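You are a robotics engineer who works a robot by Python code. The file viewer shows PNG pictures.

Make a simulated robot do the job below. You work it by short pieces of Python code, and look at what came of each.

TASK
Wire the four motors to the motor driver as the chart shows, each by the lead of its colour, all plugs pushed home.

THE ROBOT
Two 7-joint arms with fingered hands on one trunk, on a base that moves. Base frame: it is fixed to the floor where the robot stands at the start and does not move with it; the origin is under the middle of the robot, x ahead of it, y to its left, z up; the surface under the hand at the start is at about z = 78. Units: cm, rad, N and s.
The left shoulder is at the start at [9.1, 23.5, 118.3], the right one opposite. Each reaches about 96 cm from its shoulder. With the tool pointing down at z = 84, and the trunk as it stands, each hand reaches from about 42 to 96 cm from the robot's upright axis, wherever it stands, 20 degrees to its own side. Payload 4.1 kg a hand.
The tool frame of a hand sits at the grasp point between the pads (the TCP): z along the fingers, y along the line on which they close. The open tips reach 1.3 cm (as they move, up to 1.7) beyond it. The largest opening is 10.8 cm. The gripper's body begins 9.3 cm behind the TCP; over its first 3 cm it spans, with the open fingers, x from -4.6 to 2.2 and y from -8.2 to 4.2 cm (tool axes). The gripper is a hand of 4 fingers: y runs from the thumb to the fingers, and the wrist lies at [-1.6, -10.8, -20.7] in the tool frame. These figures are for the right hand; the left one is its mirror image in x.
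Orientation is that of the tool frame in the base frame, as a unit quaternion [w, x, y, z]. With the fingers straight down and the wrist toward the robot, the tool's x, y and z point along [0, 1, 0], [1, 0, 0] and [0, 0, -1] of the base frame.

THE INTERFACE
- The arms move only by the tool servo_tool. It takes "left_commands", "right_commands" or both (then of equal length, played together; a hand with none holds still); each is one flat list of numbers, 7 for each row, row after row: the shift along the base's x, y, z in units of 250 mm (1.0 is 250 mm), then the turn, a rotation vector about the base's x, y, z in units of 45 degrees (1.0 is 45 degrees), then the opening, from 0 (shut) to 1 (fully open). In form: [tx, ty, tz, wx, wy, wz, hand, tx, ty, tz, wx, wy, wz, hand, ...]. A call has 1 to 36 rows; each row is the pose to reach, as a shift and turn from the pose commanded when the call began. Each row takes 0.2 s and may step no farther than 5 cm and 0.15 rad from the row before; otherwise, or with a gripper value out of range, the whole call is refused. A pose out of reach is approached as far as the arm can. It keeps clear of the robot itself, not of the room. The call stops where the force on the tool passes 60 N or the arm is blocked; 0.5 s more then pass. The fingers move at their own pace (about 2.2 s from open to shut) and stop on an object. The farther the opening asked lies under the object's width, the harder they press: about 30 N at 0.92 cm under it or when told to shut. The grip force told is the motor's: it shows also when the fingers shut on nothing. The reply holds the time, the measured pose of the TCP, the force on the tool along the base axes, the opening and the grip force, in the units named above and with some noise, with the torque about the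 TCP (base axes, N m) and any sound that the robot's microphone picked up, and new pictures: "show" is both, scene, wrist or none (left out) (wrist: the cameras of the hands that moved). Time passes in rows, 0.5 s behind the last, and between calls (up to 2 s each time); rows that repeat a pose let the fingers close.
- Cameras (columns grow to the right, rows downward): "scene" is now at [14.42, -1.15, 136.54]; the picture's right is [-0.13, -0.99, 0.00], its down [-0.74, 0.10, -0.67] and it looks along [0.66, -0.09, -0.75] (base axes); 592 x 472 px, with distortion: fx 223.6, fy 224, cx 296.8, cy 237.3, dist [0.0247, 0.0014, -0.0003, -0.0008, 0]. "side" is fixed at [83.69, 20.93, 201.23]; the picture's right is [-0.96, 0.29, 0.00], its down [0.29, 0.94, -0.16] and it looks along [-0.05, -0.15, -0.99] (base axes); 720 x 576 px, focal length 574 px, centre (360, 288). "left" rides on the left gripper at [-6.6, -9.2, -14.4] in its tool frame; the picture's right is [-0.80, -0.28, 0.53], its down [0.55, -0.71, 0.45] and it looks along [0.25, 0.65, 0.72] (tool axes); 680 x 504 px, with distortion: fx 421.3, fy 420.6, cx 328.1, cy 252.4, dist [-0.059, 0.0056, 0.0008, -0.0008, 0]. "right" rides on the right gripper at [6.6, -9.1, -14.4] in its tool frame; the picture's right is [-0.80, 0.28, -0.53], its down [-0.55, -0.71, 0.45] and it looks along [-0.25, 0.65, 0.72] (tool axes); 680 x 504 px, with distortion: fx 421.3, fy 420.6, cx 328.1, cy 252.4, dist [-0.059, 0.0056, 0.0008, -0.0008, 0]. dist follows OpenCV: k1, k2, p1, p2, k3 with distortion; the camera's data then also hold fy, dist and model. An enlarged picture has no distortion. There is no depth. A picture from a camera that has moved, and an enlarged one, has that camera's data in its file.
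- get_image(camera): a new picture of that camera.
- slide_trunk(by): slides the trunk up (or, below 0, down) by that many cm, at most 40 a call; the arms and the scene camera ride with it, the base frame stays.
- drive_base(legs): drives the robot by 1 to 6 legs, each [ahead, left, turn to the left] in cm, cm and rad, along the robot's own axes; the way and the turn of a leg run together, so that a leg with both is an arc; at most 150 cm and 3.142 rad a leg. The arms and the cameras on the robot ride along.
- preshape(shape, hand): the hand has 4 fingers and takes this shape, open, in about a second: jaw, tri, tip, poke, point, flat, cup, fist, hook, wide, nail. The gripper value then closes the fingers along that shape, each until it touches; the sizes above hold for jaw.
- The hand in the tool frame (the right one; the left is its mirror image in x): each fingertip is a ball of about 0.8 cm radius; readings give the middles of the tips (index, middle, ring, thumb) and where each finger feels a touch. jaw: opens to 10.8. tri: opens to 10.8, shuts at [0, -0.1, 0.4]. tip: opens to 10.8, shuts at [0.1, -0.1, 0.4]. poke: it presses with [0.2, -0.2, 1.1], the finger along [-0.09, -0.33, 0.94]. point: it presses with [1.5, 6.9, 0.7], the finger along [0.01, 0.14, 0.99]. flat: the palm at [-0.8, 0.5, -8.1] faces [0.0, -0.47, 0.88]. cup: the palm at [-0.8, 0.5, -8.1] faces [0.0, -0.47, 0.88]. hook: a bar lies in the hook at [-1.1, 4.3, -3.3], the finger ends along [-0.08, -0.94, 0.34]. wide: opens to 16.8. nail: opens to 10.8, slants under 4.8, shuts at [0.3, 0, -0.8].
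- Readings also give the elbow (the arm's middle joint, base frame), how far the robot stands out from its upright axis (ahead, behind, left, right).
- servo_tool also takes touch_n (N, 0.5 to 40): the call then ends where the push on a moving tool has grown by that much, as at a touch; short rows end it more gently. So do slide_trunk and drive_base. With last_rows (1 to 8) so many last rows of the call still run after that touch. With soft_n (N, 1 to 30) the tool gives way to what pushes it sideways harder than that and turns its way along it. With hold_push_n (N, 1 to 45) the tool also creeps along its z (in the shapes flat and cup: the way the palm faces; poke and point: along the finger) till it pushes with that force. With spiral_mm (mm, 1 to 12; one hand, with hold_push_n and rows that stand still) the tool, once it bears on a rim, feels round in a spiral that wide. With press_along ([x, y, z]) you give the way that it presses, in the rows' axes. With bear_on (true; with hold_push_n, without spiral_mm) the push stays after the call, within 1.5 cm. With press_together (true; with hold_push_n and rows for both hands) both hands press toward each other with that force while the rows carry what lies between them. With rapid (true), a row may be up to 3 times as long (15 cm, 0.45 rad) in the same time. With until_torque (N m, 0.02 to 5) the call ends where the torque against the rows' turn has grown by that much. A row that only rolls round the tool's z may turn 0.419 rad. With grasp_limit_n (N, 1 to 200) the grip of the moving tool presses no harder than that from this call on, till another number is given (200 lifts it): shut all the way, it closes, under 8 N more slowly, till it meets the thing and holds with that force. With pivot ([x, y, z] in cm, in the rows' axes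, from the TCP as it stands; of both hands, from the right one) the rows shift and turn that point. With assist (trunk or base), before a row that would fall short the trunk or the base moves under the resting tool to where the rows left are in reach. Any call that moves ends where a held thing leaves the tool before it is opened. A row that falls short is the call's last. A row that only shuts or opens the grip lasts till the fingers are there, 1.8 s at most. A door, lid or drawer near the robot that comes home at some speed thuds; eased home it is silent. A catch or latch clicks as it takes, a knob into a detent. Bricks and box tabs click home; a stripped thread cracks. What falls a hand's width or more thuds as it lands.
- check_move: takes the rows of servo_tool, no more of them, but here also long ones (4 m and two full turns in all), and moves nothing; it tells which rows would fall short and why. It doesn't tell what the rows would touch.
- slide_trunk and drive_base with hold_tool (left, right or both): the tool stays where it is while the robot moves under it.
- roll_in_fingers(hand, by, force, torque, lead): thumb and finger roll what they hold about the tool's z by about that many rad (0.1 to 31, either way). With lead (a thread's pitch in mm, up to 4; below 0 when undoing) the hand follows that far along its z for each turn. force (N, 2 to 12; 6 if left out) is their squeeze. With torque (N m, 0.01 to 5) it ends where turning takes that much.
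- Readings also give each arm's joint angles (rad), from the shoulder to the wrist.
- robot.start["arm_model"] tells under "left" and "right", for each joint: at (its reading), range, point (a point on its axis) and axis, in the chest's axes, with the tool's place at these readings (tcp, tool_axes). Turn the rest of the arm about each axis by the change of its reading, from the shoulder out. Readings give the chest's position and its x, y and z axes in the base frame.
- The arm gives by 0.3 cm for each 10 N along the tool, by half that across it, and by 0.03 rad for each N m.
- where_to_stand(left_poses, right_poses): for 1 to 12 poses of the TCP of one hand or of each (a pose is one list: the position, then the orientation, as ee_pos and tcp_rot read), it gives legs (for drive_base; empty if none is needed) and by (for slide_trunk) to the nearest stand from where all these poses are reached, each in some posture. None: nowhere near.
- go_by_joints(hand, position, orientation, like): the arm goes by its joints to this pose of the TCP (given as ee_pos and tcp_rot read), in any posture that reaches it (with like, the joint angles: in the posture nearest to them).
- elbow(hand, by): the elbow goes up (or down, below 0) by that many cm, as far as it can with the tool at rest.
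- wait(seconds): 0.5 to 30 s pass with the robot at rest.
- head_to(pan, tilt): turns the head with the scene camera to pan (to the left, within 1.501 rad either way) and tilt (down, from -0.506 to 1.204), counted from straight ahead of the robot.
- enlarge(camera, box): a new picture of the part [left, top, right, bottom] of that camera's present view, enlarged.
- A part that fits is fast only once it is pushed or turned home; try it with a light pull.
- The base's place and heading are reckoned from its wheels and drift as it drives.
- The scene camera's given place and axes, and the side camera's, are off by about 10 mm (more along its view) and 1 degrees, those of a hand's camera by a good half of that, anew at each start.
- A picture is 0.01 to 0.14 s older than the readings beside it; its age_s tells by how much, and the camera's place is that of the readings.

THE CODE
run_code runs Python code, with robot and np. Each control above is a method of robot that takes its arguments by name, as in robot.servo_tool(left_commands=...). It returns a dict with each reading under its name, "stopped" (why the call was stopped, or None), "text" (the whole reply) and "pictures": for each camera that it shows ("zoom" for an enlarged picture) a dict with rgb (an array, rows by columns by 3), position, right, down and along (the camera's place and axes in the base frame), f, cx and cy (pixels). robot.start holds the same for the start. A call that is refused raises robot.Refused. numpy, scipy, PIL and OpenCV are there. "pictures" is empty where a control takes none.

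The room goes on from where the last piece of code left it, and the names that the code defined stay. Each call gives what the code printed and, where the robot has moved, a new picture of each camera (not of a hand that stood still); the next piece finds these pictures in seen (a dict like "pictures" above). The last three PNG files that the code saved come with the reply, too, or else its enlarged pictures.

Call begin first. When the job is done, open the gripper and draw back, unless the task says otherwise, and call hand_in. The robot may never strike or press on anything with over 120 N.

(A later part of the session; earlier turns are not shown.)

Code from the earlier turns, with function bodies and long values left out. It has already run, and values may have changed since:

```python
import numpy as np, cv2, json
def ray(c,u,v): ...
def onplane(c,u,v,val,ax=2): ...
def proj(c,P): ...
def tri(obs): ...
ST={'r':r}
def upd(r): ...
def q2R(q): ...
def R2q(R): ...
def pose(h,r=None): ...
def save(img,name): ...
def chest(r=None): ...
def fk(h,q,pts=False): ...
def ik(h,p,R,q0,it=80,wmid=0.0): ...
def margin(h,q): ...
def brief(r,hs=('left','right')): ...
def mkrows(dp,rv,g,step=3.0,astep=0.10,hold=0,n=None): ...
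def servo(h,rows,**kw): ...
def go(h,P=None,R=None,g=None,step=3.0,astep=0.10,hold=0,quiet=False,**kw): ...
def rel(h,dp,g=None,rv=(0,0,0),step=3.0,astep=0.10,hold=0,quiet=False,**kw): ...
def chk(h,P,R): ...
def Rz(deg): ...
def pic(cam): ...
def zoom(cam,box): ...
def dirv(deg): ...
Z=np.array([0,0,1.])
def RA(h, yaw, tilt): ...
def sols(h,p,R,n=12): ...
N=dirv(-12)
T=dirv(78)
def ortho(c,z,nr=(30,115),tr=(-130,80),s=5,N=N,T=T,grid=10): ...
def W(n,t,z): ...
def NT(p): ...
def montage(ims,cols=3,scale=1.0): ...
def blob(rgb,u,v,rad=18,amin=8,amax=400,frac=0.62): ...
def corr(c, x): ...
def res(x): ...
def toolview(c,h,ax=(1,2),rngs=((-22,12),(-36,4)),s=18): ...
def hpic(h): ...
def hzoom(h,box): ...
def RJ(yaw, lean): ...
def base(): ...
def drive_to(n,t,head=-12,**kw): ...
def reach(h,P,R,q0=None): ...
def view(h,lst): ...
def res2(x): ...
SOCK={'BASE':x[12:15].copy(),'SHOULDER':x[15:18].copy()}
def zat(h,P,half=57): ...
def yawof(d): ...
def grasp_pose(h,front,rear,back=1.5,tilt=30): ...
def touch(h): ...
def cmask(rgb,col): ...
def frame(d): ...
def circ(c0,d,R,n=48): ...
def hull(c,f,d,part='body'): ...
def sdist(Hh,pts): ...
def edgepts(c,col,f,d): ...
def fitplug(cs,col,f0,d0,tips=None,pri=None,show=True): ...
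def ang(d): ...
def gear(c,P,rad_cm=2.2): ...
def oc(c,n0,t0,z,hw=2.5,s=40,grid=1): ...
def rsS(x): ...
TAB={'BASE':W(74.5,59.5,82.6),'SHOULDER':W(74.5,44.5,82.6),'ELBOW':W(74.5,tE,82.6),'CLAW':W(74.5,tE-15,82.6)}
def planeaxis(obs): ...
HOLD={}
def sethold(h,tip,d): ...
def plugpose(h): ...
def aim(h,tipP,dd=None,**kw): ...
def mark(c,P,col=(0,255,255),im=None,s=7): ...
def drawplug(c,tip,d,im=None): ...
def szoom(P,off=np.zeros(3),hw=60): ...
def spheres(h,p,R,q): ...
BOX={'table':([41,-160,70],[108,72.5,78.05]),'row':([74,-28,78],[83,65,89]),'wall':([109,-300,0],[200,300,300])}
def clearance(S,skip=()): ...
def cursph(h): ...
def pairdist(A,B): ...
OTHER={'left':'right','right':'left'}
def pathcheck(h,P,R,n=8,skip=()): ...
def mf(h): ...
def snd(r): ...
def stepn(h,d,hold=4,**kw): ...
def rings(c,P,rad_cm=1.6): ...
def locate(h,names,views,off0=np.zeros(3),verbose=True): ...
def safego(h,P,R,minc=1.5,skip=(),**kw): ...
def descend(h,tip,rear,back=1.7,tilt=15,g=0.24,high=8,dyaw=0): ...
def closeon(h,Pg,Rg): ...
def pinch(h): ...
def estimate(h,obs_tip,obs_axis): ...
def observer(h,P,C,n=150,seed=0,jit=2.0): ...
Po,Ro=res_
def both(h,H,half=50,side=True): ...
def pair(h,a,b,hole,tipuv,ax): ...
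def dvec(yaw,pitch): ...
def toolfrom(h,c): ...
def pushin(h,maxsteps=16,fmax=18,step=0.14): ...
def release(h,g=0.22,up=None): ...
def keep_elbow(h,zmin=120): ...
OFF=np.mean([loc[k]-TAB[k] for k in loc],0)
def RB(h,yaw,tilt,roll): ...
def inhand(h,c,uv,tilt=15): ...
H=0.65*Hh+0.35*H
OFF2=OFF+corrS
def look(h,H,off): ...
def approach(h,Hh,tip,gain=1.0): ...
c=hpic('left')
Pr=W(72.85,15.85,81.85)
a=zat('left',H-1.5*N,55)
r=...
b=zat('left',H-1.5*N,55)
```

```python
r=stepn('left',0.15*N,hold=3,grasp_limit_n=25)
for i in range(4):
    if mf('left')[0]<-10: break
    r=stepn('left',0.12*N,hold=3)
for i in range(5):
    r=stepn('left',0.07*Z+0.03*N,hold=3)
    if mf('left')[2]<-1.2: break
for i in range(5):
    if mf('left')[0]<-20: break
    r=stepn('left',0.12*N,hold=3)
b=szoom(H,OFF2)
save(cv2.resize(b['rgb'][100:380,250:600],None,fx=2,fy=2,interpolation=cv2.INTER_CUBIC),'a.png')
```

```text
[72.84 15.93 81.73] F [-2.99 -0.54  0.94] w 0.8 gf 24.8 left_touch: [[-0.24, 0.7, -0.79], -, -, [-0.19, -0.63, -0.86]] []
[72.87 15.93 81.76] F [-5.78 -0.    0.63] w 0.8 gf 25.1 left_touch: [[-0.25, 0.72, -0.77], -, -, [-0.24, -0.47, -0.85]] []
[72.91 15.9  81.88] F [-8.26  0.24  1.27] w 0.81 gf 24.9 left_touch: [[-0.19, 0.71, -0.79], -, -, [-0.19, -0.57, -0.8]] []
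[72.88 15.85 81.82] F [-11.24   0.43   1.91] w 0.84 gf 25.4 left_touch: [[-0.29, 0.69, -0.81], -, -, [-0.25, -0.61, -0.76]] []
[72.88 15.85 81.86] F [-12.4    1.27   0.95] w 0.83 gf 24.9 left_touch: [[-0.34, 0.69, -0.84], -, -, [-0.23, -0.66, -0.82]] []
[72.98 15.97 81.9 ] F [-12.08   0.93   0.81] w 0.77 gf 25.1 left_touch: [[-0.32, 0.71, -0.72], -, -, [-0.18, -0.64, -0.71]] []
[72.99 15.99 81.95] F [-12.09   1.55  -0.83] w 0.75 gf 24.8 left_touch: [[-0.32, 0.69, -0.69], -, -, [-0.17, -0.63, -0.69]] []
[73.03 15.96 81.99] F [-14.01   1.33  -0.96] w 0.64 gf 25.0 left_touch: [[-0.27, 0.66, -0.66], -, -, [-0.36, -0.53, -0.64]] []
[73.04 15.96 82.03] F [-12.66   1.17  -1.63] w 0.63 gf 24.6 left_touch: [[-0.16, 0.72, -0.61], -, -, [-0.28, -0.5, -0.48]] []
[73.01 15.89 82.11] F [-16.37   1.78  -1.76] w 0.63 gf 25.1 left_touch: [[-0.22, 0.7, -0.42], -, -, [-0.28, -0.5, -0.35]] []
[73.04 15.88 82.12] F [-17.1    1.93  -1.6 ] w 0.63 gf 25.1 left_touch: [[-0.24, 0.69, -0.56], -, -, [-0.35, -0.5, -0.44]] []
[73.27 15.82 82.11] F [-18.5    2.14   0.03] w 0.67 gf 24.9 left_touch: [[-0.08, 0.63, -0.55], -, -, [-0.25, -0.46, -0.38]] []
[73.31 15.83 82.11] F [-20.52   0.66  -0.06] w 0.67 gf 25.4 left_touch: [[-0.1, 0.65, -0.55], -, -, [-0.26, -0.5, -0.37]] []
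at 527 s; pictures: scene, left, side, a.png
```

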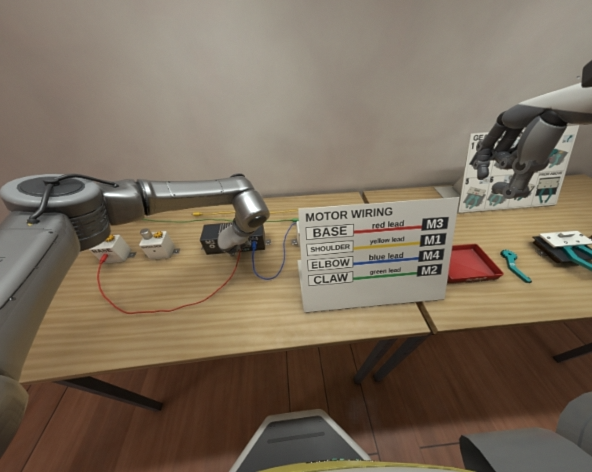

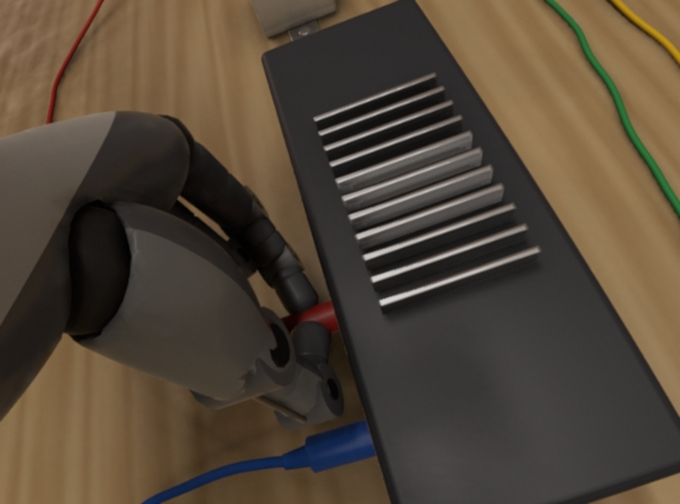

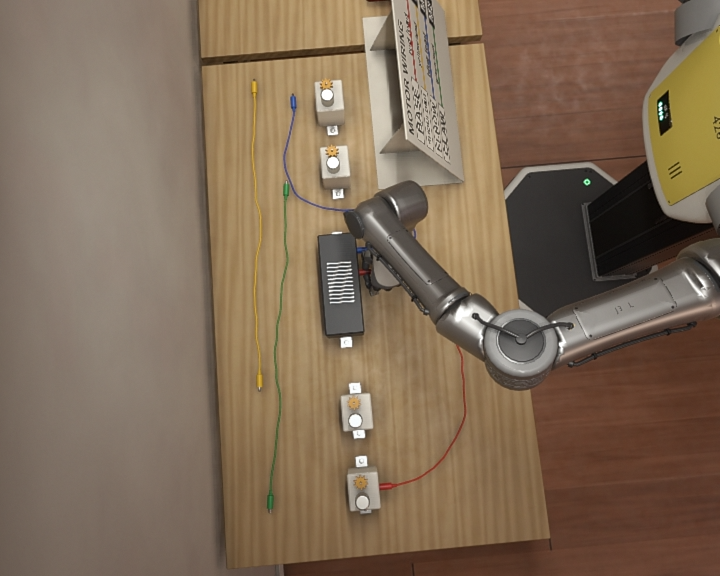

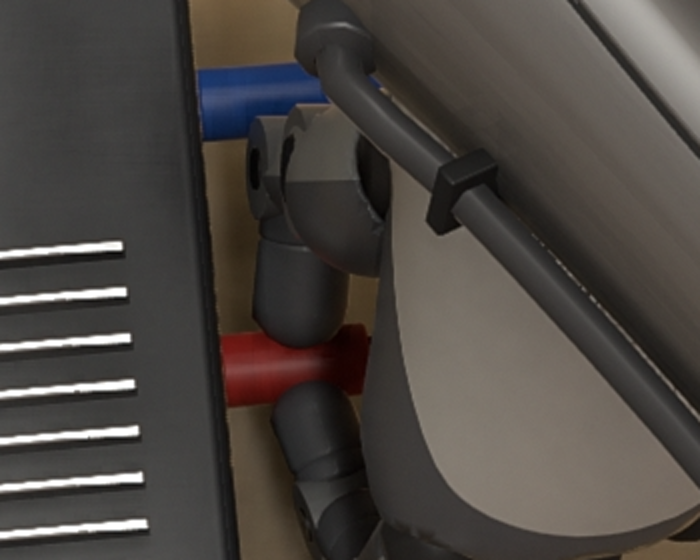

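```python
def release(h,g=0.2,pull=0.3):
    for i in range(12):
        F=mf(h)
        if F[0]>-1.0+pull: break
        lat=np.clip(0.025*F[1:],-0.06,0.06)*(np.abs(F[1:])>0.7)
        r=stepn(h,-(0.2 if F[0]<-7 else 0.08)*N+lat[0]*T+lat[1]*Z,hold=3)
    r=rel(h,[0,0,0],g=g,hold=4,quiet=True)
    r=rel(h,4*Z-0.6*N,step=0.7,touch_n=4,quiet=True)
    if not r['stopped']: r=rel(h,5*Z,step=2,quiet=True)
    print(snd(r))
def inspect(h,Hs):
    c=hpic(h);r=rel(h,(Hs[0]@N-0.5-c['position']@N)*N,step=1,hold=3,quiet=True)
    save(montage([zat(h,q-0.7*N,42)['rgb'] for q in Hs],2),'a.png')
release('left',g=0.19)
inspect('left',[H,H-4.8*T])
```

```text
[73.31 15.84 82.11] F [-15.59   0.24   0.16] w 0.65 gf 25.1 left_touch: [[-0.14, 0.75, -0.55], -, -, [-0.3, -0.52, -0.4]] []
[73.3  15.86 82.12] F [-10.22  -0.61   0.07] w 0.65 gf 25.4 left_touch: [[-0.07, 0.69, -0.45], -, -, [-0.32, -0.45, -0.41]] []
[73.29 15.85 82.13] F [-4.74  0.06  0.17] w 0.62 gf 24.8 left_touch: [[0.02, 0.77, -0.49], -, -, [-0.32, -0.49, -0.42]] []
[73.26 15.86 82.14] F [-2.13 -0.7  -0.56] w 0.6 gf 25.3 left_touch: [[-0.03, 0.68, -0.38], -, -, [-0.33, -0.52, -0.34]] []
[73.26 15.87 82.14] F [-0.9  -0.63 -0.41] w 0.6 gf 25.3 left_touch: [[0.02, 0.6, -0.43], -, -, [-0.32, -0.55, -0.44]] []
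[73.23 15.83 82.13] F [1.05 0.22 0.96] w 0.59 gf 25.5 left_touch: [[0.08, 0.64, -0.41], -, -, [-0.25, -0.46, -0.42]] []
[]
at 541 s; pictures: scene, left, side, a.png
```

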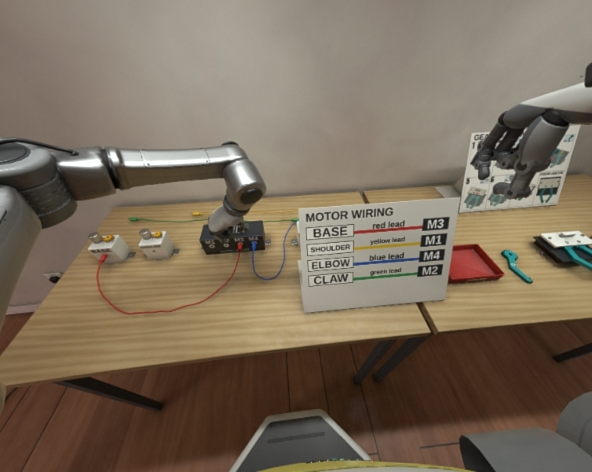

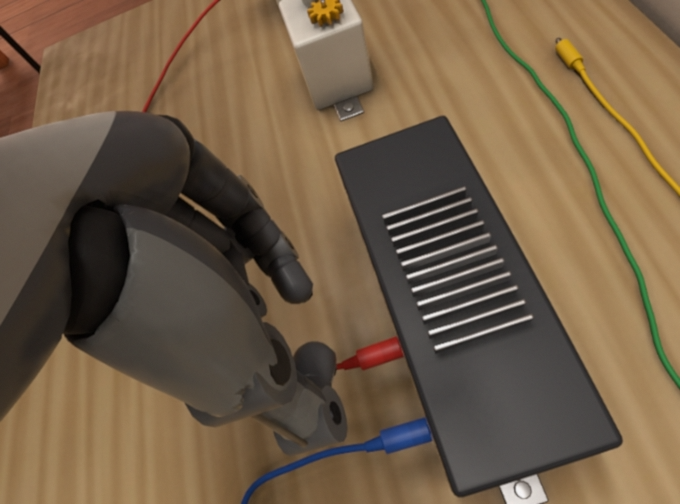

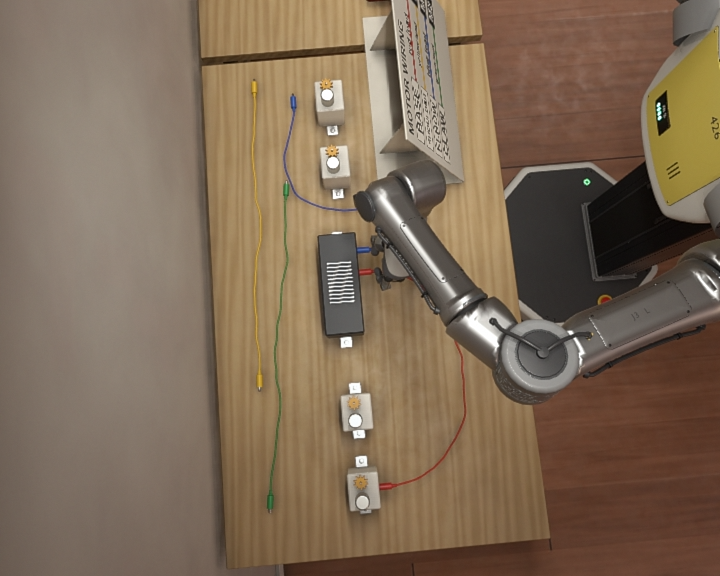

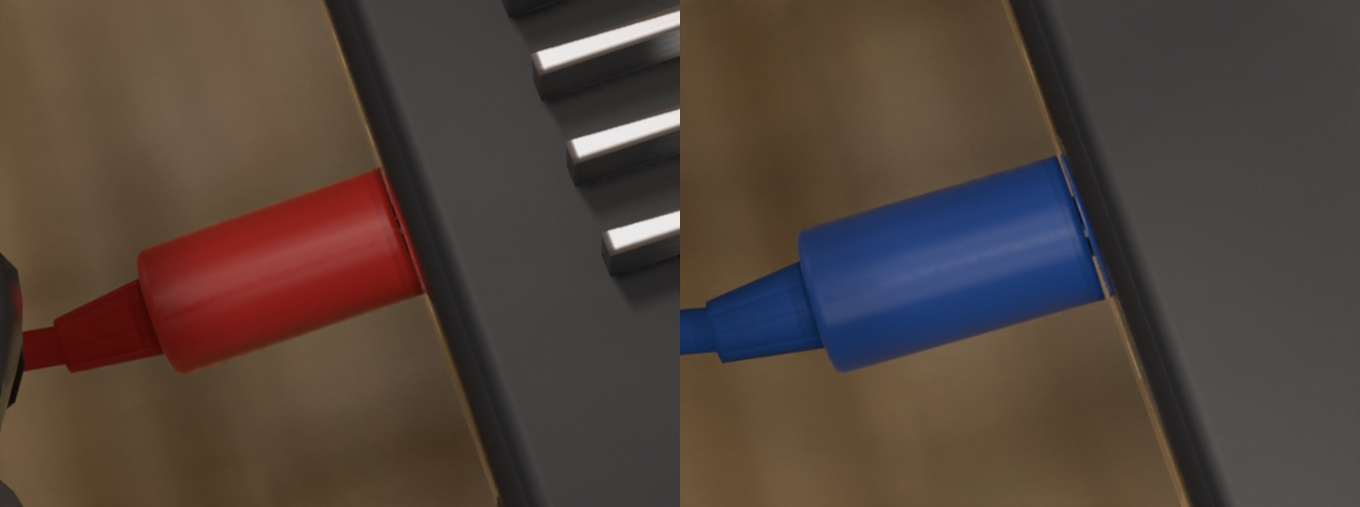

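```python
r=safego('left',W(62,22,108),RA('left',-50,10),quiet=True)
r=safego('left',W(50,35,118),RA('left',-102,5),quiet=True)
r=safego('right',W(55,-15,120),RA('right',70,5),quiet=True)
r=drive_to(5,42)
r=drive_to(14,43,head=8)
print(NT(pose('left')[0]),NT(pose('right')[0]),NT(np.array(r['left_elbow'])))
print(reach('right',W(97,61,78.3),RA('right',90,15)))
print(pathcheck('right',W(92,56,92),RA('right',88,15)))
```

```text
base [ 5.48 42.49  0.  ] -12.490479933851946 None
base [13.94 43.09  0.  ] 8.365183808910018 None
[ 42.83  88.96 118.24] [ 64.96  43.8  119.93] [  1.5  101.97 132.6 ]
e 0.000 q [ 1.28  0.52 -1.53  0.68 -1.7   0.54 -2.35] m 0.65 elbow [ 67.59  29.01 110.66]
{'table': 13.03, 'row': 5.28, 'wall': 11.43, 'chart': 20.59, 'arm': 33.25, 'margin': 0.43, '-err': -0.0}
at 554 s; pictures: scene, right, left, side
```

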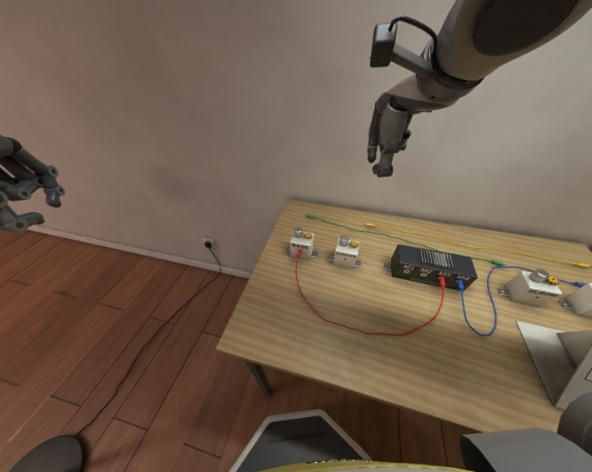

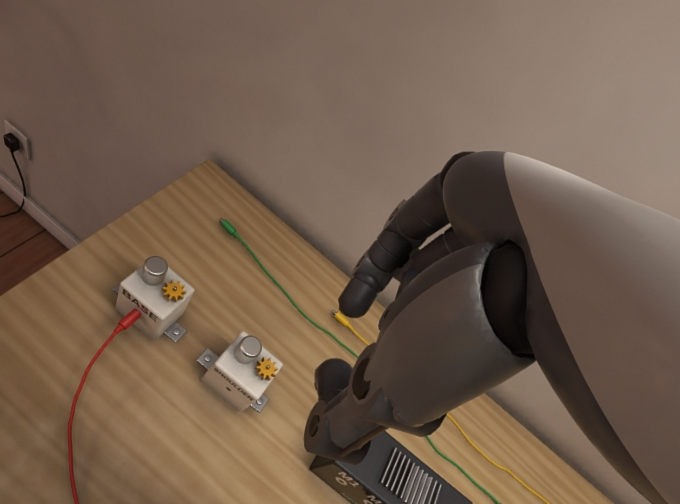

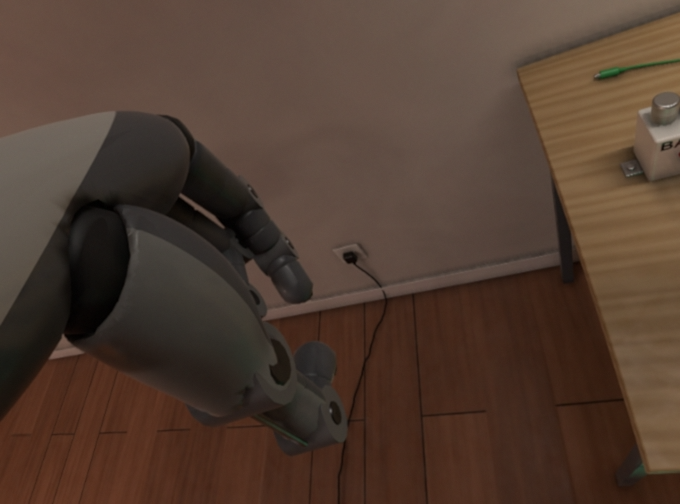

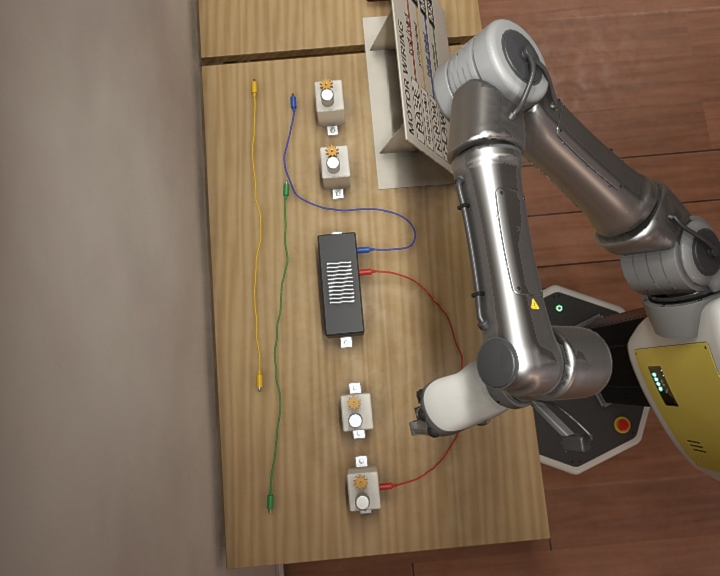

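```python
BOX['wall']=([107,-300,0],[200,300,300])
r=safego('right',W(88,54,102),RA('right',88,15),g=0.24,quiet=True)
r=safego('right',W(96.3,57,86),RA('right',88,15),hold=2,step=2,minc=1)
a=zat('right',W(97.3,61,78.7),70);save(a['rgb'],'a.png')
```

```text
t 559.2 stopped=None
 right pos [106.03  35.9   85.85] F [ 0.3 -0.3 -0.2] mean [ 0.12  0.18 -0.29] w 2.56 gf 0.0 q [ 1.34  0.75 -1.47  1.03 -1.88  0.68 -2.12]
  err 0.23 cm 0.006 rad
at 559 s; pictures: scene, right, side, a.png
```

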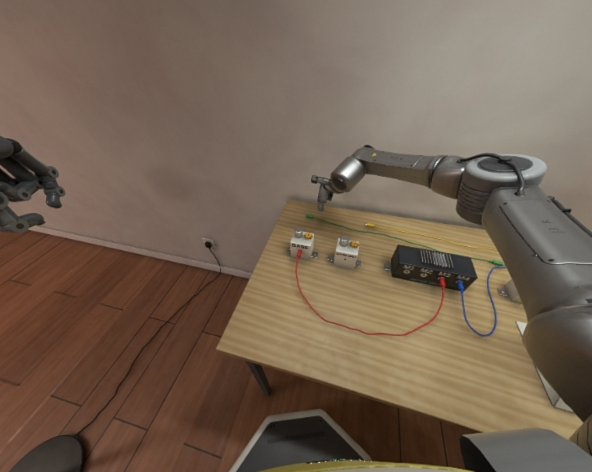

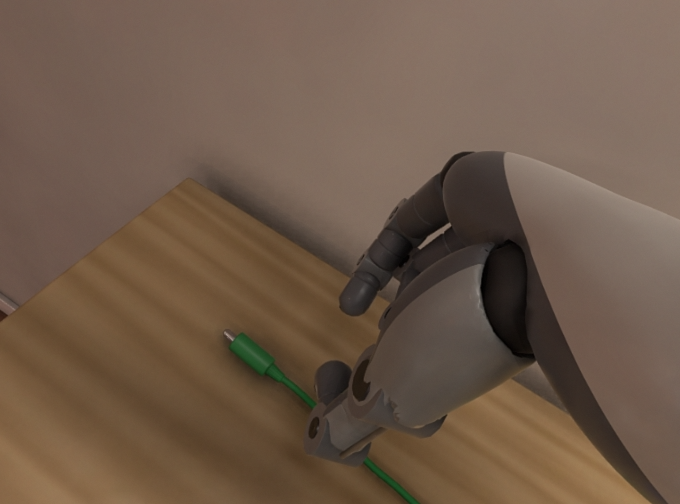

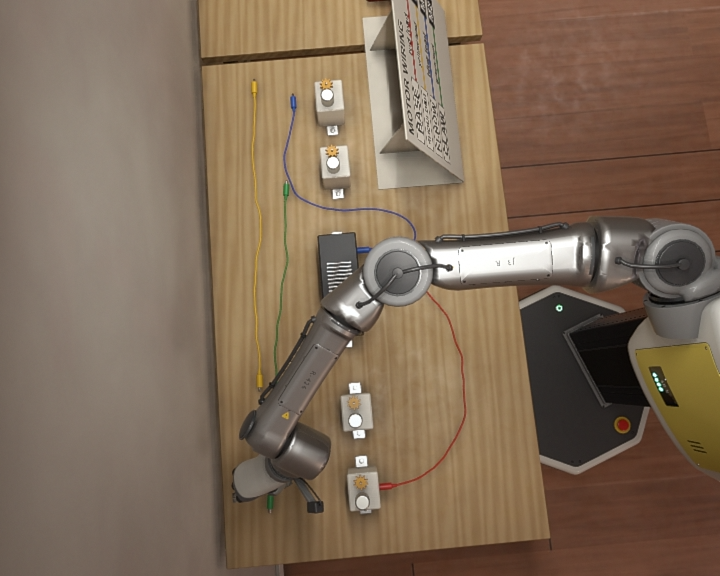

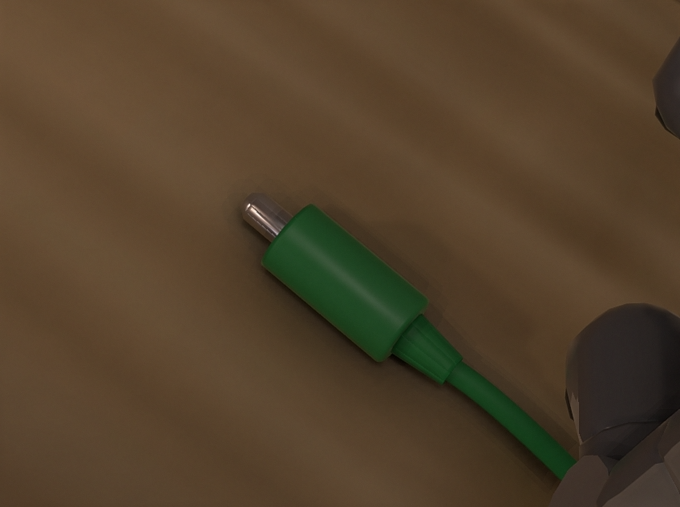

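```python
tip=onplane(a,246,201,78.7);rear=onplane(a,405,332,78.7);print(NT(tip),NT(rear),yawof(tip-rear))
G_=descend('right',tip,rear,high=5);brief(ST['r'],('right',))
d=(tip-rear)/np.linalg.norm(tip-rear)
a=zat('right',tip-1.5*d,70);save(drawplug(a,tip,d),'a.png')
```

```text
[97.07 62.82 78.7 ] [96.67 59.36 78.7 ] 71.34579246835563
t 563.6 stopped=None
 right pos [107.3   38.88  80.18] F [-0.6 -0.9 -0.2] mean [-0.07  0.18 -0.09] w 2.56 gf 0.0 q [ 1.35  0.55 -1.53  0.87 -2.1   0.8  -1.67]
at 564 s; pictures: scene, right, side, a.png
```

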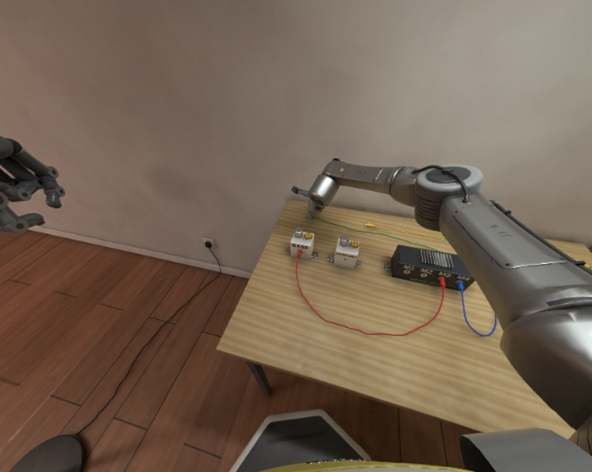

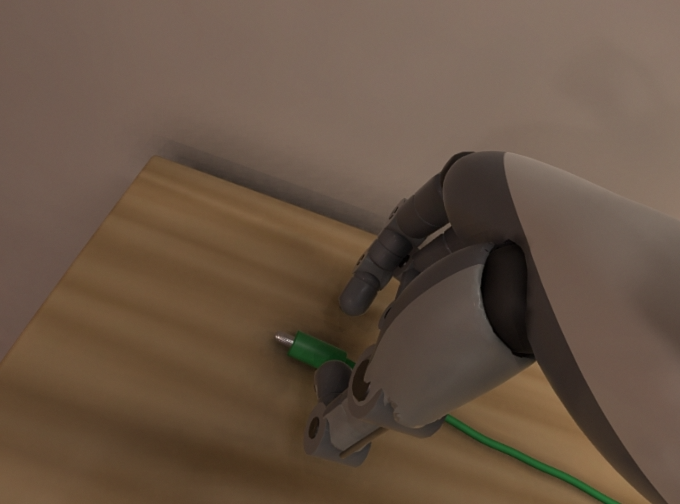

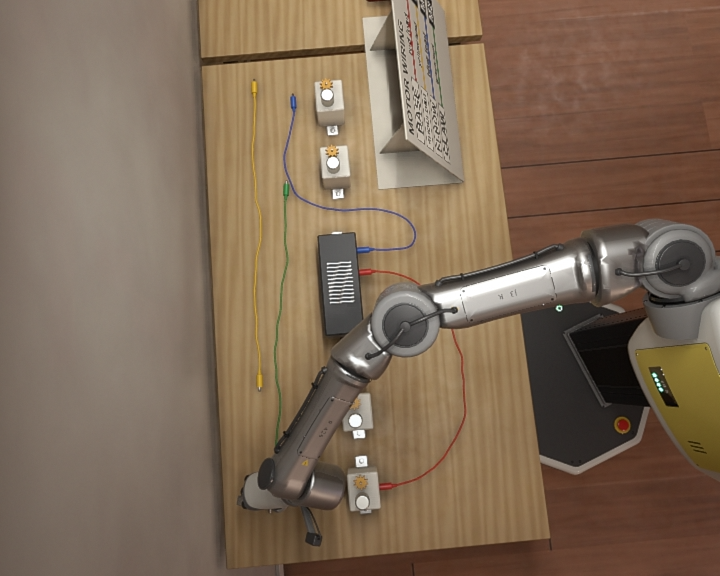

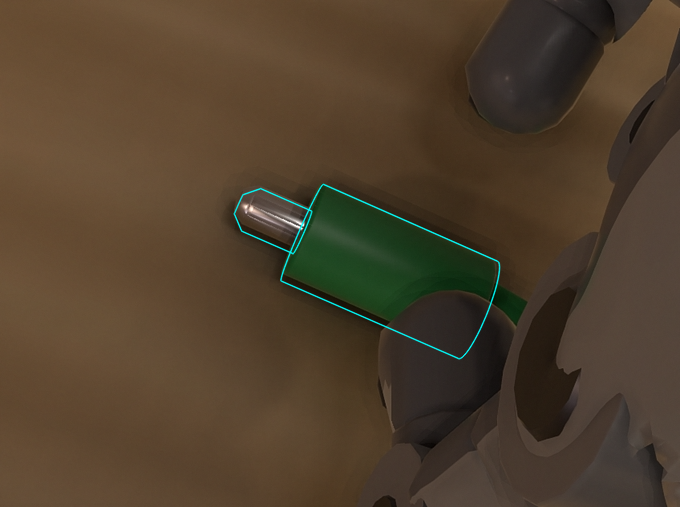

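```python
Pg,Rg=G_
ok=closeon('right',Pg,Rg)
if ok:
    r=rel('right',[0,0,0],g=0.0,hold=6,grasp_limit_n=25)
    b=zat('right',pose('right')[0]+0.8*d,55);save(b['rgb'],'a.png');bG=b;pcG=pinch('right')
    r=go('right',W(94,54,94),None,step=1.2,quiet=True)
    for (n,t,z,yaw) in [(88,40,105,68),(76,26,108,55)]:
        r=safego('right',W(n,t,z),RA('right',yaw,15),step=1.3,astep=0.06,quiet=True)
    brief(r,('right',))
```

```text
t 567.3 stopped=stopped in row 11 (right hand): the force on the tool changed by as much as was asked; the commanded pose now lies on the row's line, as far along as the tool got
 right pos [107.13  38.83  78.1 ] F [-0.3 -0.7  0.3] w 2.59 gf 0.0 q [ 1.32  0.52 -1.52  0.82 -2.09  0.76 -1.7 ]
  > right_touch: [[-0.37, 1.68, 0.0], -, -, -]
  > stopped in row 11 (right hand): the force on the tool changed by as much as was asked; the commanded pose now lies on the row's line, as far along as the tool got
  err 0.49 cm 0.010 rad
[-0.06 -0.03 -0.01] ['right_fingertips: [[0.16, 2.06, -0.71], [-0.92, -0.36, -5.08], [-2.75, -0.81, -5.96], [-0.05, -2.09, -0.91]]', 'right_touch: [[-0.37, 1.68, 0.0], -, -, -]']
t 571.2 stopped=None
 right pos [107.17  38.76  77.98] F [-0.3 -0.6  2.9] mean [ 0.22 -0.36  2.73] w 0.92 gf 5.2 q [ 1.32  0.52 -1.52  0.81 -2.09  0.76 -1.7 ]
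  > right_touch: [[0.06, 0.65, -0.53], -, -, [0.14, -0.6, -0.65]]
t 572.3 stopped=None
 right pos [107.07  38.8   80.27] F [ 0.8 -0.2 -0.8] mean [-0.11  0.18 -0.03] w 0.92 gf 3.1 q [ 1.35  0.55 -1.52  0.87 -2.08  0.79 -1.7 ]
  > right_touch: [[0.2, 0.69, -0.55], -, -, [0.15, -0.54, -0.82]]
t 574.2 stopped=None
 right pos [107.06  38.8   80.26] F [-0.8 -0.3 -0.6] mean [ 0.01  0.06 -0.39] w 0.85 gf 11.4 q [ 1.35  0.55 -1.52  0.87 -2.08  0.79 -1.7 ]
  > right_touch: [[0.21, 0.7, -0.76], -, -, [0.05, -0.57, -0.82]]
t 585.3 stopped=None
 right pos [ 79.74   9.53 107.94] F [0.1 0.8 0.4] w 0.79 gf 11.2 q [ 1.63  1.76 -1.44  2.19 -1.9   1.29 -1.43]
  > right_touch: [[0.28, 0.71, -0.73], -, -, [0.06, -0.5, -0.71]]
at 585 s; pictures: scene, right, side, a.png
```

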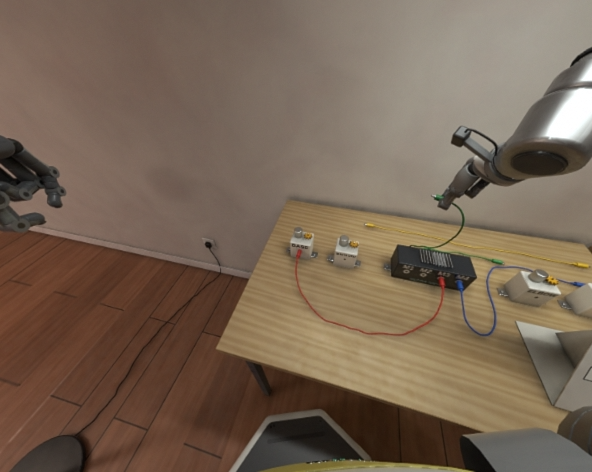

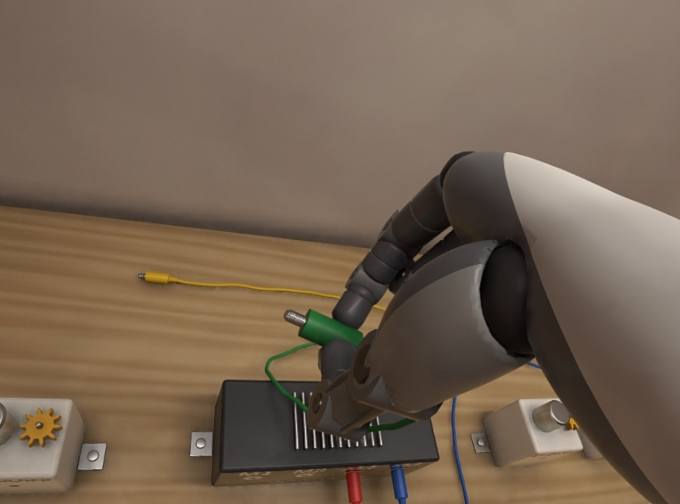

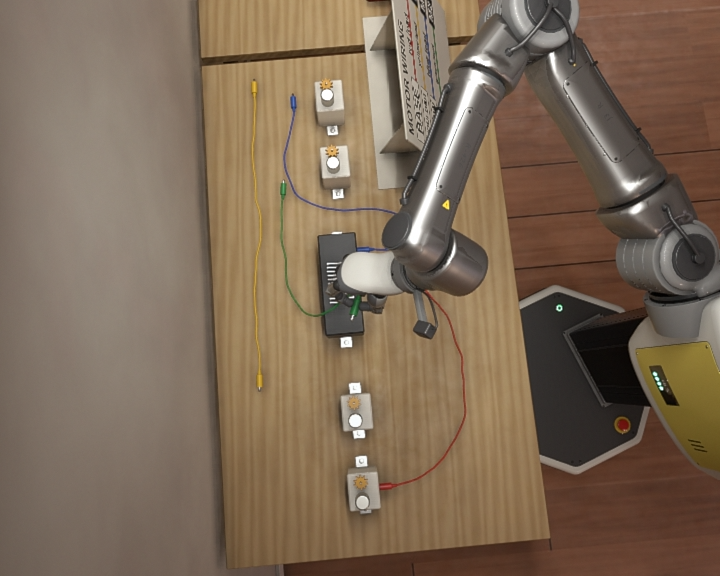

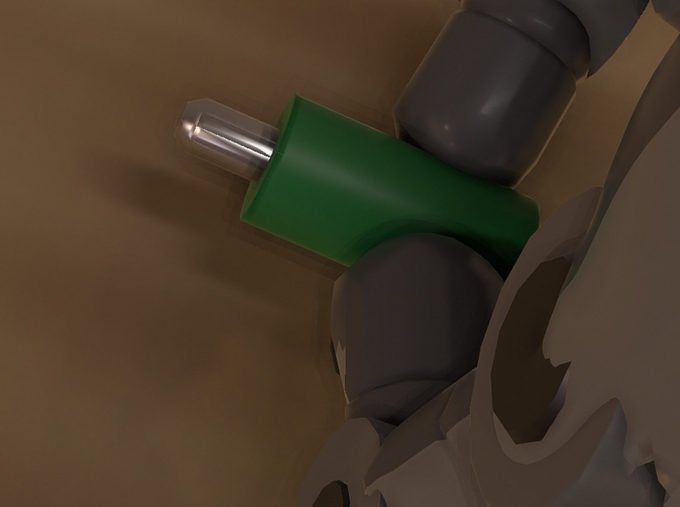

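```python
r=drive_to(8,39,head=-12,hold_tool='right');brief(r,('right',))
for (n,t,z,yaw) in [(72,12,112,55),(58,8,108,35),(54,12,96,15)]:
    r=safego('right',W(n,t,z),RA('right',yaw,15),step=1.3,astep=0.06,quiet=True,minc=2)
    print(NT(np.array(r['right_elbow'])),np.array(r['right_joint angles']),r['right_gripper_width'],r['right_grip_force'])
```

```text
base [ 8.21 39.01  0.  ] -11.86022635920804 None
t 593.3 stopped=None
 right pos [ 79.69   9.63 107.87] F [ 0.3  0.1 -0.3] w 0.86 gf 11.3 q [ 1.71  1.04 -1.43  1.72 -1.92  1.24 -1.5 ]
  > right_touch: [[0.18, 0.6, -0.75], -, -, [0.07, -0.63, -0.64]]
[ 36.79 -15.11 132.2 ] [ 1.66  1.41 -1.37  1.82 -1.78  1.17 -1.79] 0.89 11.8
[ 29.33 -18.6  132.93] [ 1.67  1.63 -1.39  2.31 -1.9   1.42 -1.23] 0.88 11.4
[ 42.04 -12.38 127.13] [ 1.52  1.24 -1.51  2.43 -2.08  1.76 -0.45] 0.88 11.0
at 602 s; pictures: scene, right, left, side
```

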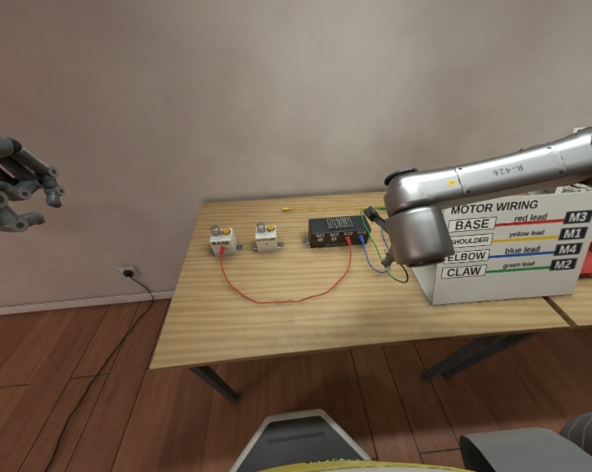

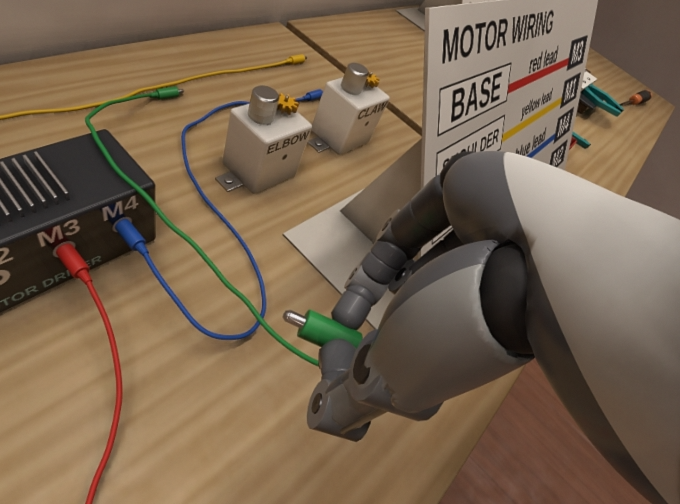

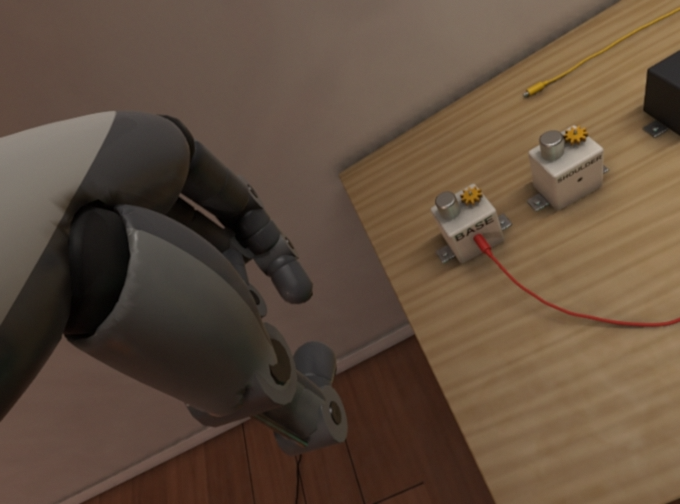

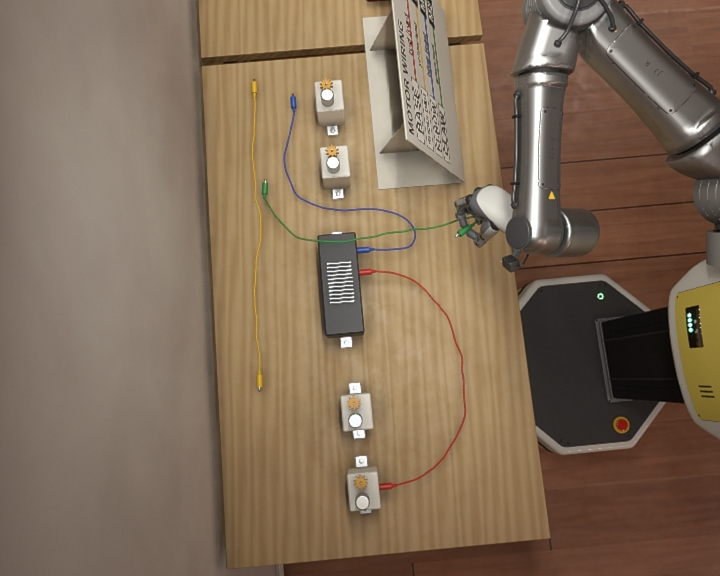

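```python
DV=[]
for (n,t,z,yaw) in [(57,18,90,30),(61,21,87,5),(63,21,85,-12)]:
    r=safego('right',W(n,t,z),RA('right',yaw,15),step=1.0,astep=0.05,quiet=True,hold=3);DV.append(hpic('right'))
keep_elbow('right')
loc,obs=locate('right',['M1','M2'],DV,OFF)
HOLD['right']=inhand('right',bG,(183,121))
a=zat('right',pose('right')[0]+1.2*N,50);save(drawplug(a,*plugpose('right')),'a.png')
res_=observer('left',loc['M2']-2*N,W(63,56,98))
```

```text
elbow [ 53.39   2.69 120.71] [ 1.48  0.71 -1.69  1.8  -1.97  1.76 -0.06]
M1 [74.56 25.29 82.61] off [ 0.06 -0.46  0.01] [0.04 0.11 0.08]
M2 [74.55 20.51 82.61] off [ 0.05 -0.44  0.01] [0.04 0.12 0.09]
tip in tool [ 2.76 -0.04 -0.03] pinch [ 0.24 -0.01 -0.71] dist 2.61 d [ 0.97 -0.01  0.26]
clear -0.9 margin 0.24 [69.85 48.69 85.68] [ 0.93  1.07 -1.27  1.8  -2.62  0.26 -0.86] {'table': 5.03, 'row': -0.93, 'wall': 32.07, 'chart': 50.36, 'arm': 17.45, 'margin': 0.19, '-err': -0.0}
at 613 s; pictures: scene, right, side, a.png
```

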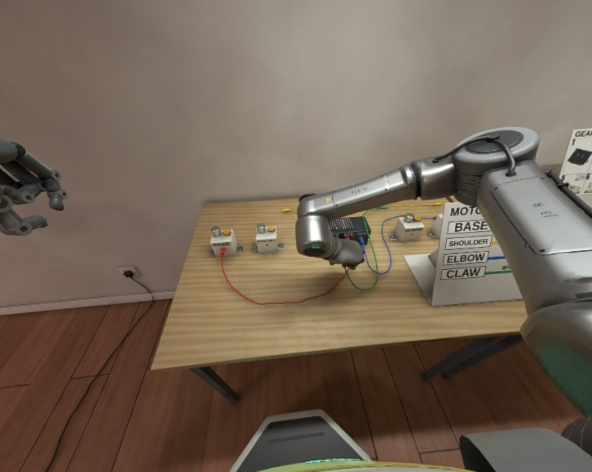

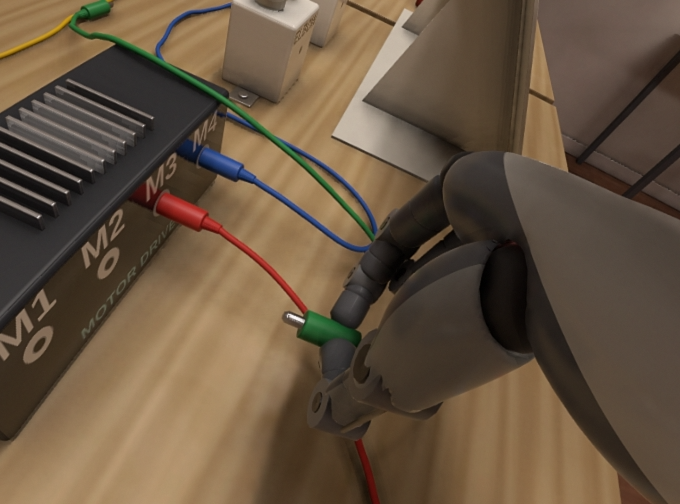

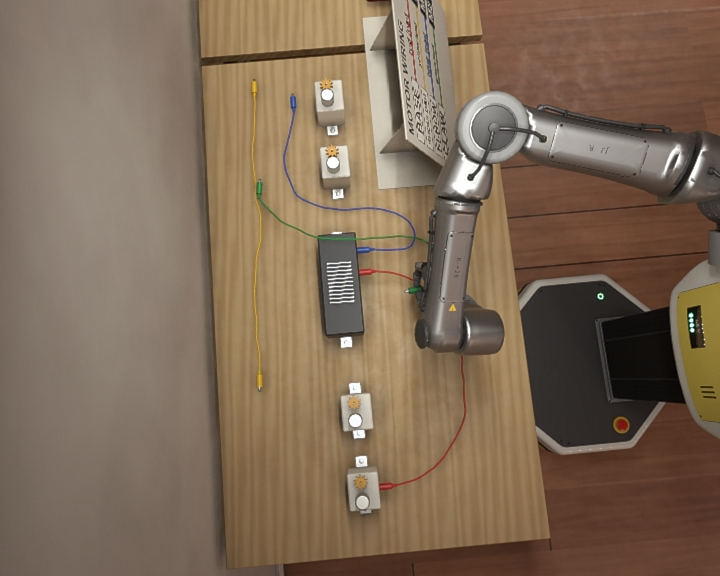

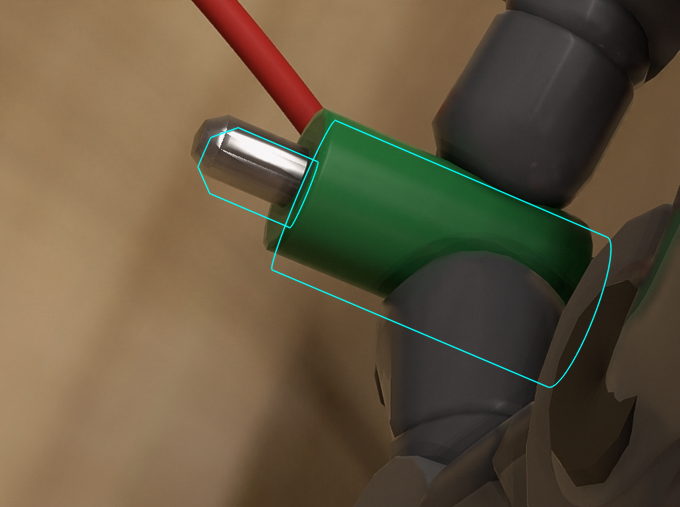

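```python
SOCK.update(loc);OFF=np.mean([loc[k]-TAB[k] for k in loc],0);H=SOCK['M2']
r=safego('left',W(58,58,100),Ro,step=2.5,quiet=True)
r=safego('left',Po+2*Z+6*T,Ro,step=2,hold=1,quiet=True)
r=aim('right',H-4*N,N,step=0.7,astep=0.03,hold=3,touch_n=4)
def both(h,H):
    upd(robot.wait(seconds=0.5));tp,dp=plugpose(h)
    a=zat(h,(tp+H)/2-0.8*N,max(50,(H-tp)@N*11+22));b=zat(OTHER[h],(tp+H)/2-0.8*N,42)
    p,R=toolfrom(h,a);tp,dp=p+R@HOLD[h][0],R@HOLD[h][1];print('model tip-hole',NT(tp-H),ang(dp))
    save(montage([a['rgb'],b['rgb'],mark(a,H,im=drawplug(a,tp,dp)),mark(b,H,im=drawplug(b,tp,dp))],2),'a.png')
    return a,b
a,b=both('right',H)
```

```text
t 622.1 stopped=None
 right pos [70.8   5.76 82.14] F [-0.7  0.5 -0.1] mean [ 0.18 -0.16 -0.24] w 0.77 gf 11.2 q [ 1.43  0.68 -1.69  1.61 -2.02  1.69 -0.17]
  > right_touch: [[0.3, 0.6, -0.79], -, -, [0.25, -0.64, -0.7]]
  err 0.35 cm 0.005 rad
model tip-hole [-3.77 -0.11  0.14] (yaw -12.0 pitch 0.0)
at 623 s; pictures: scene, right, left, side, a.png
```

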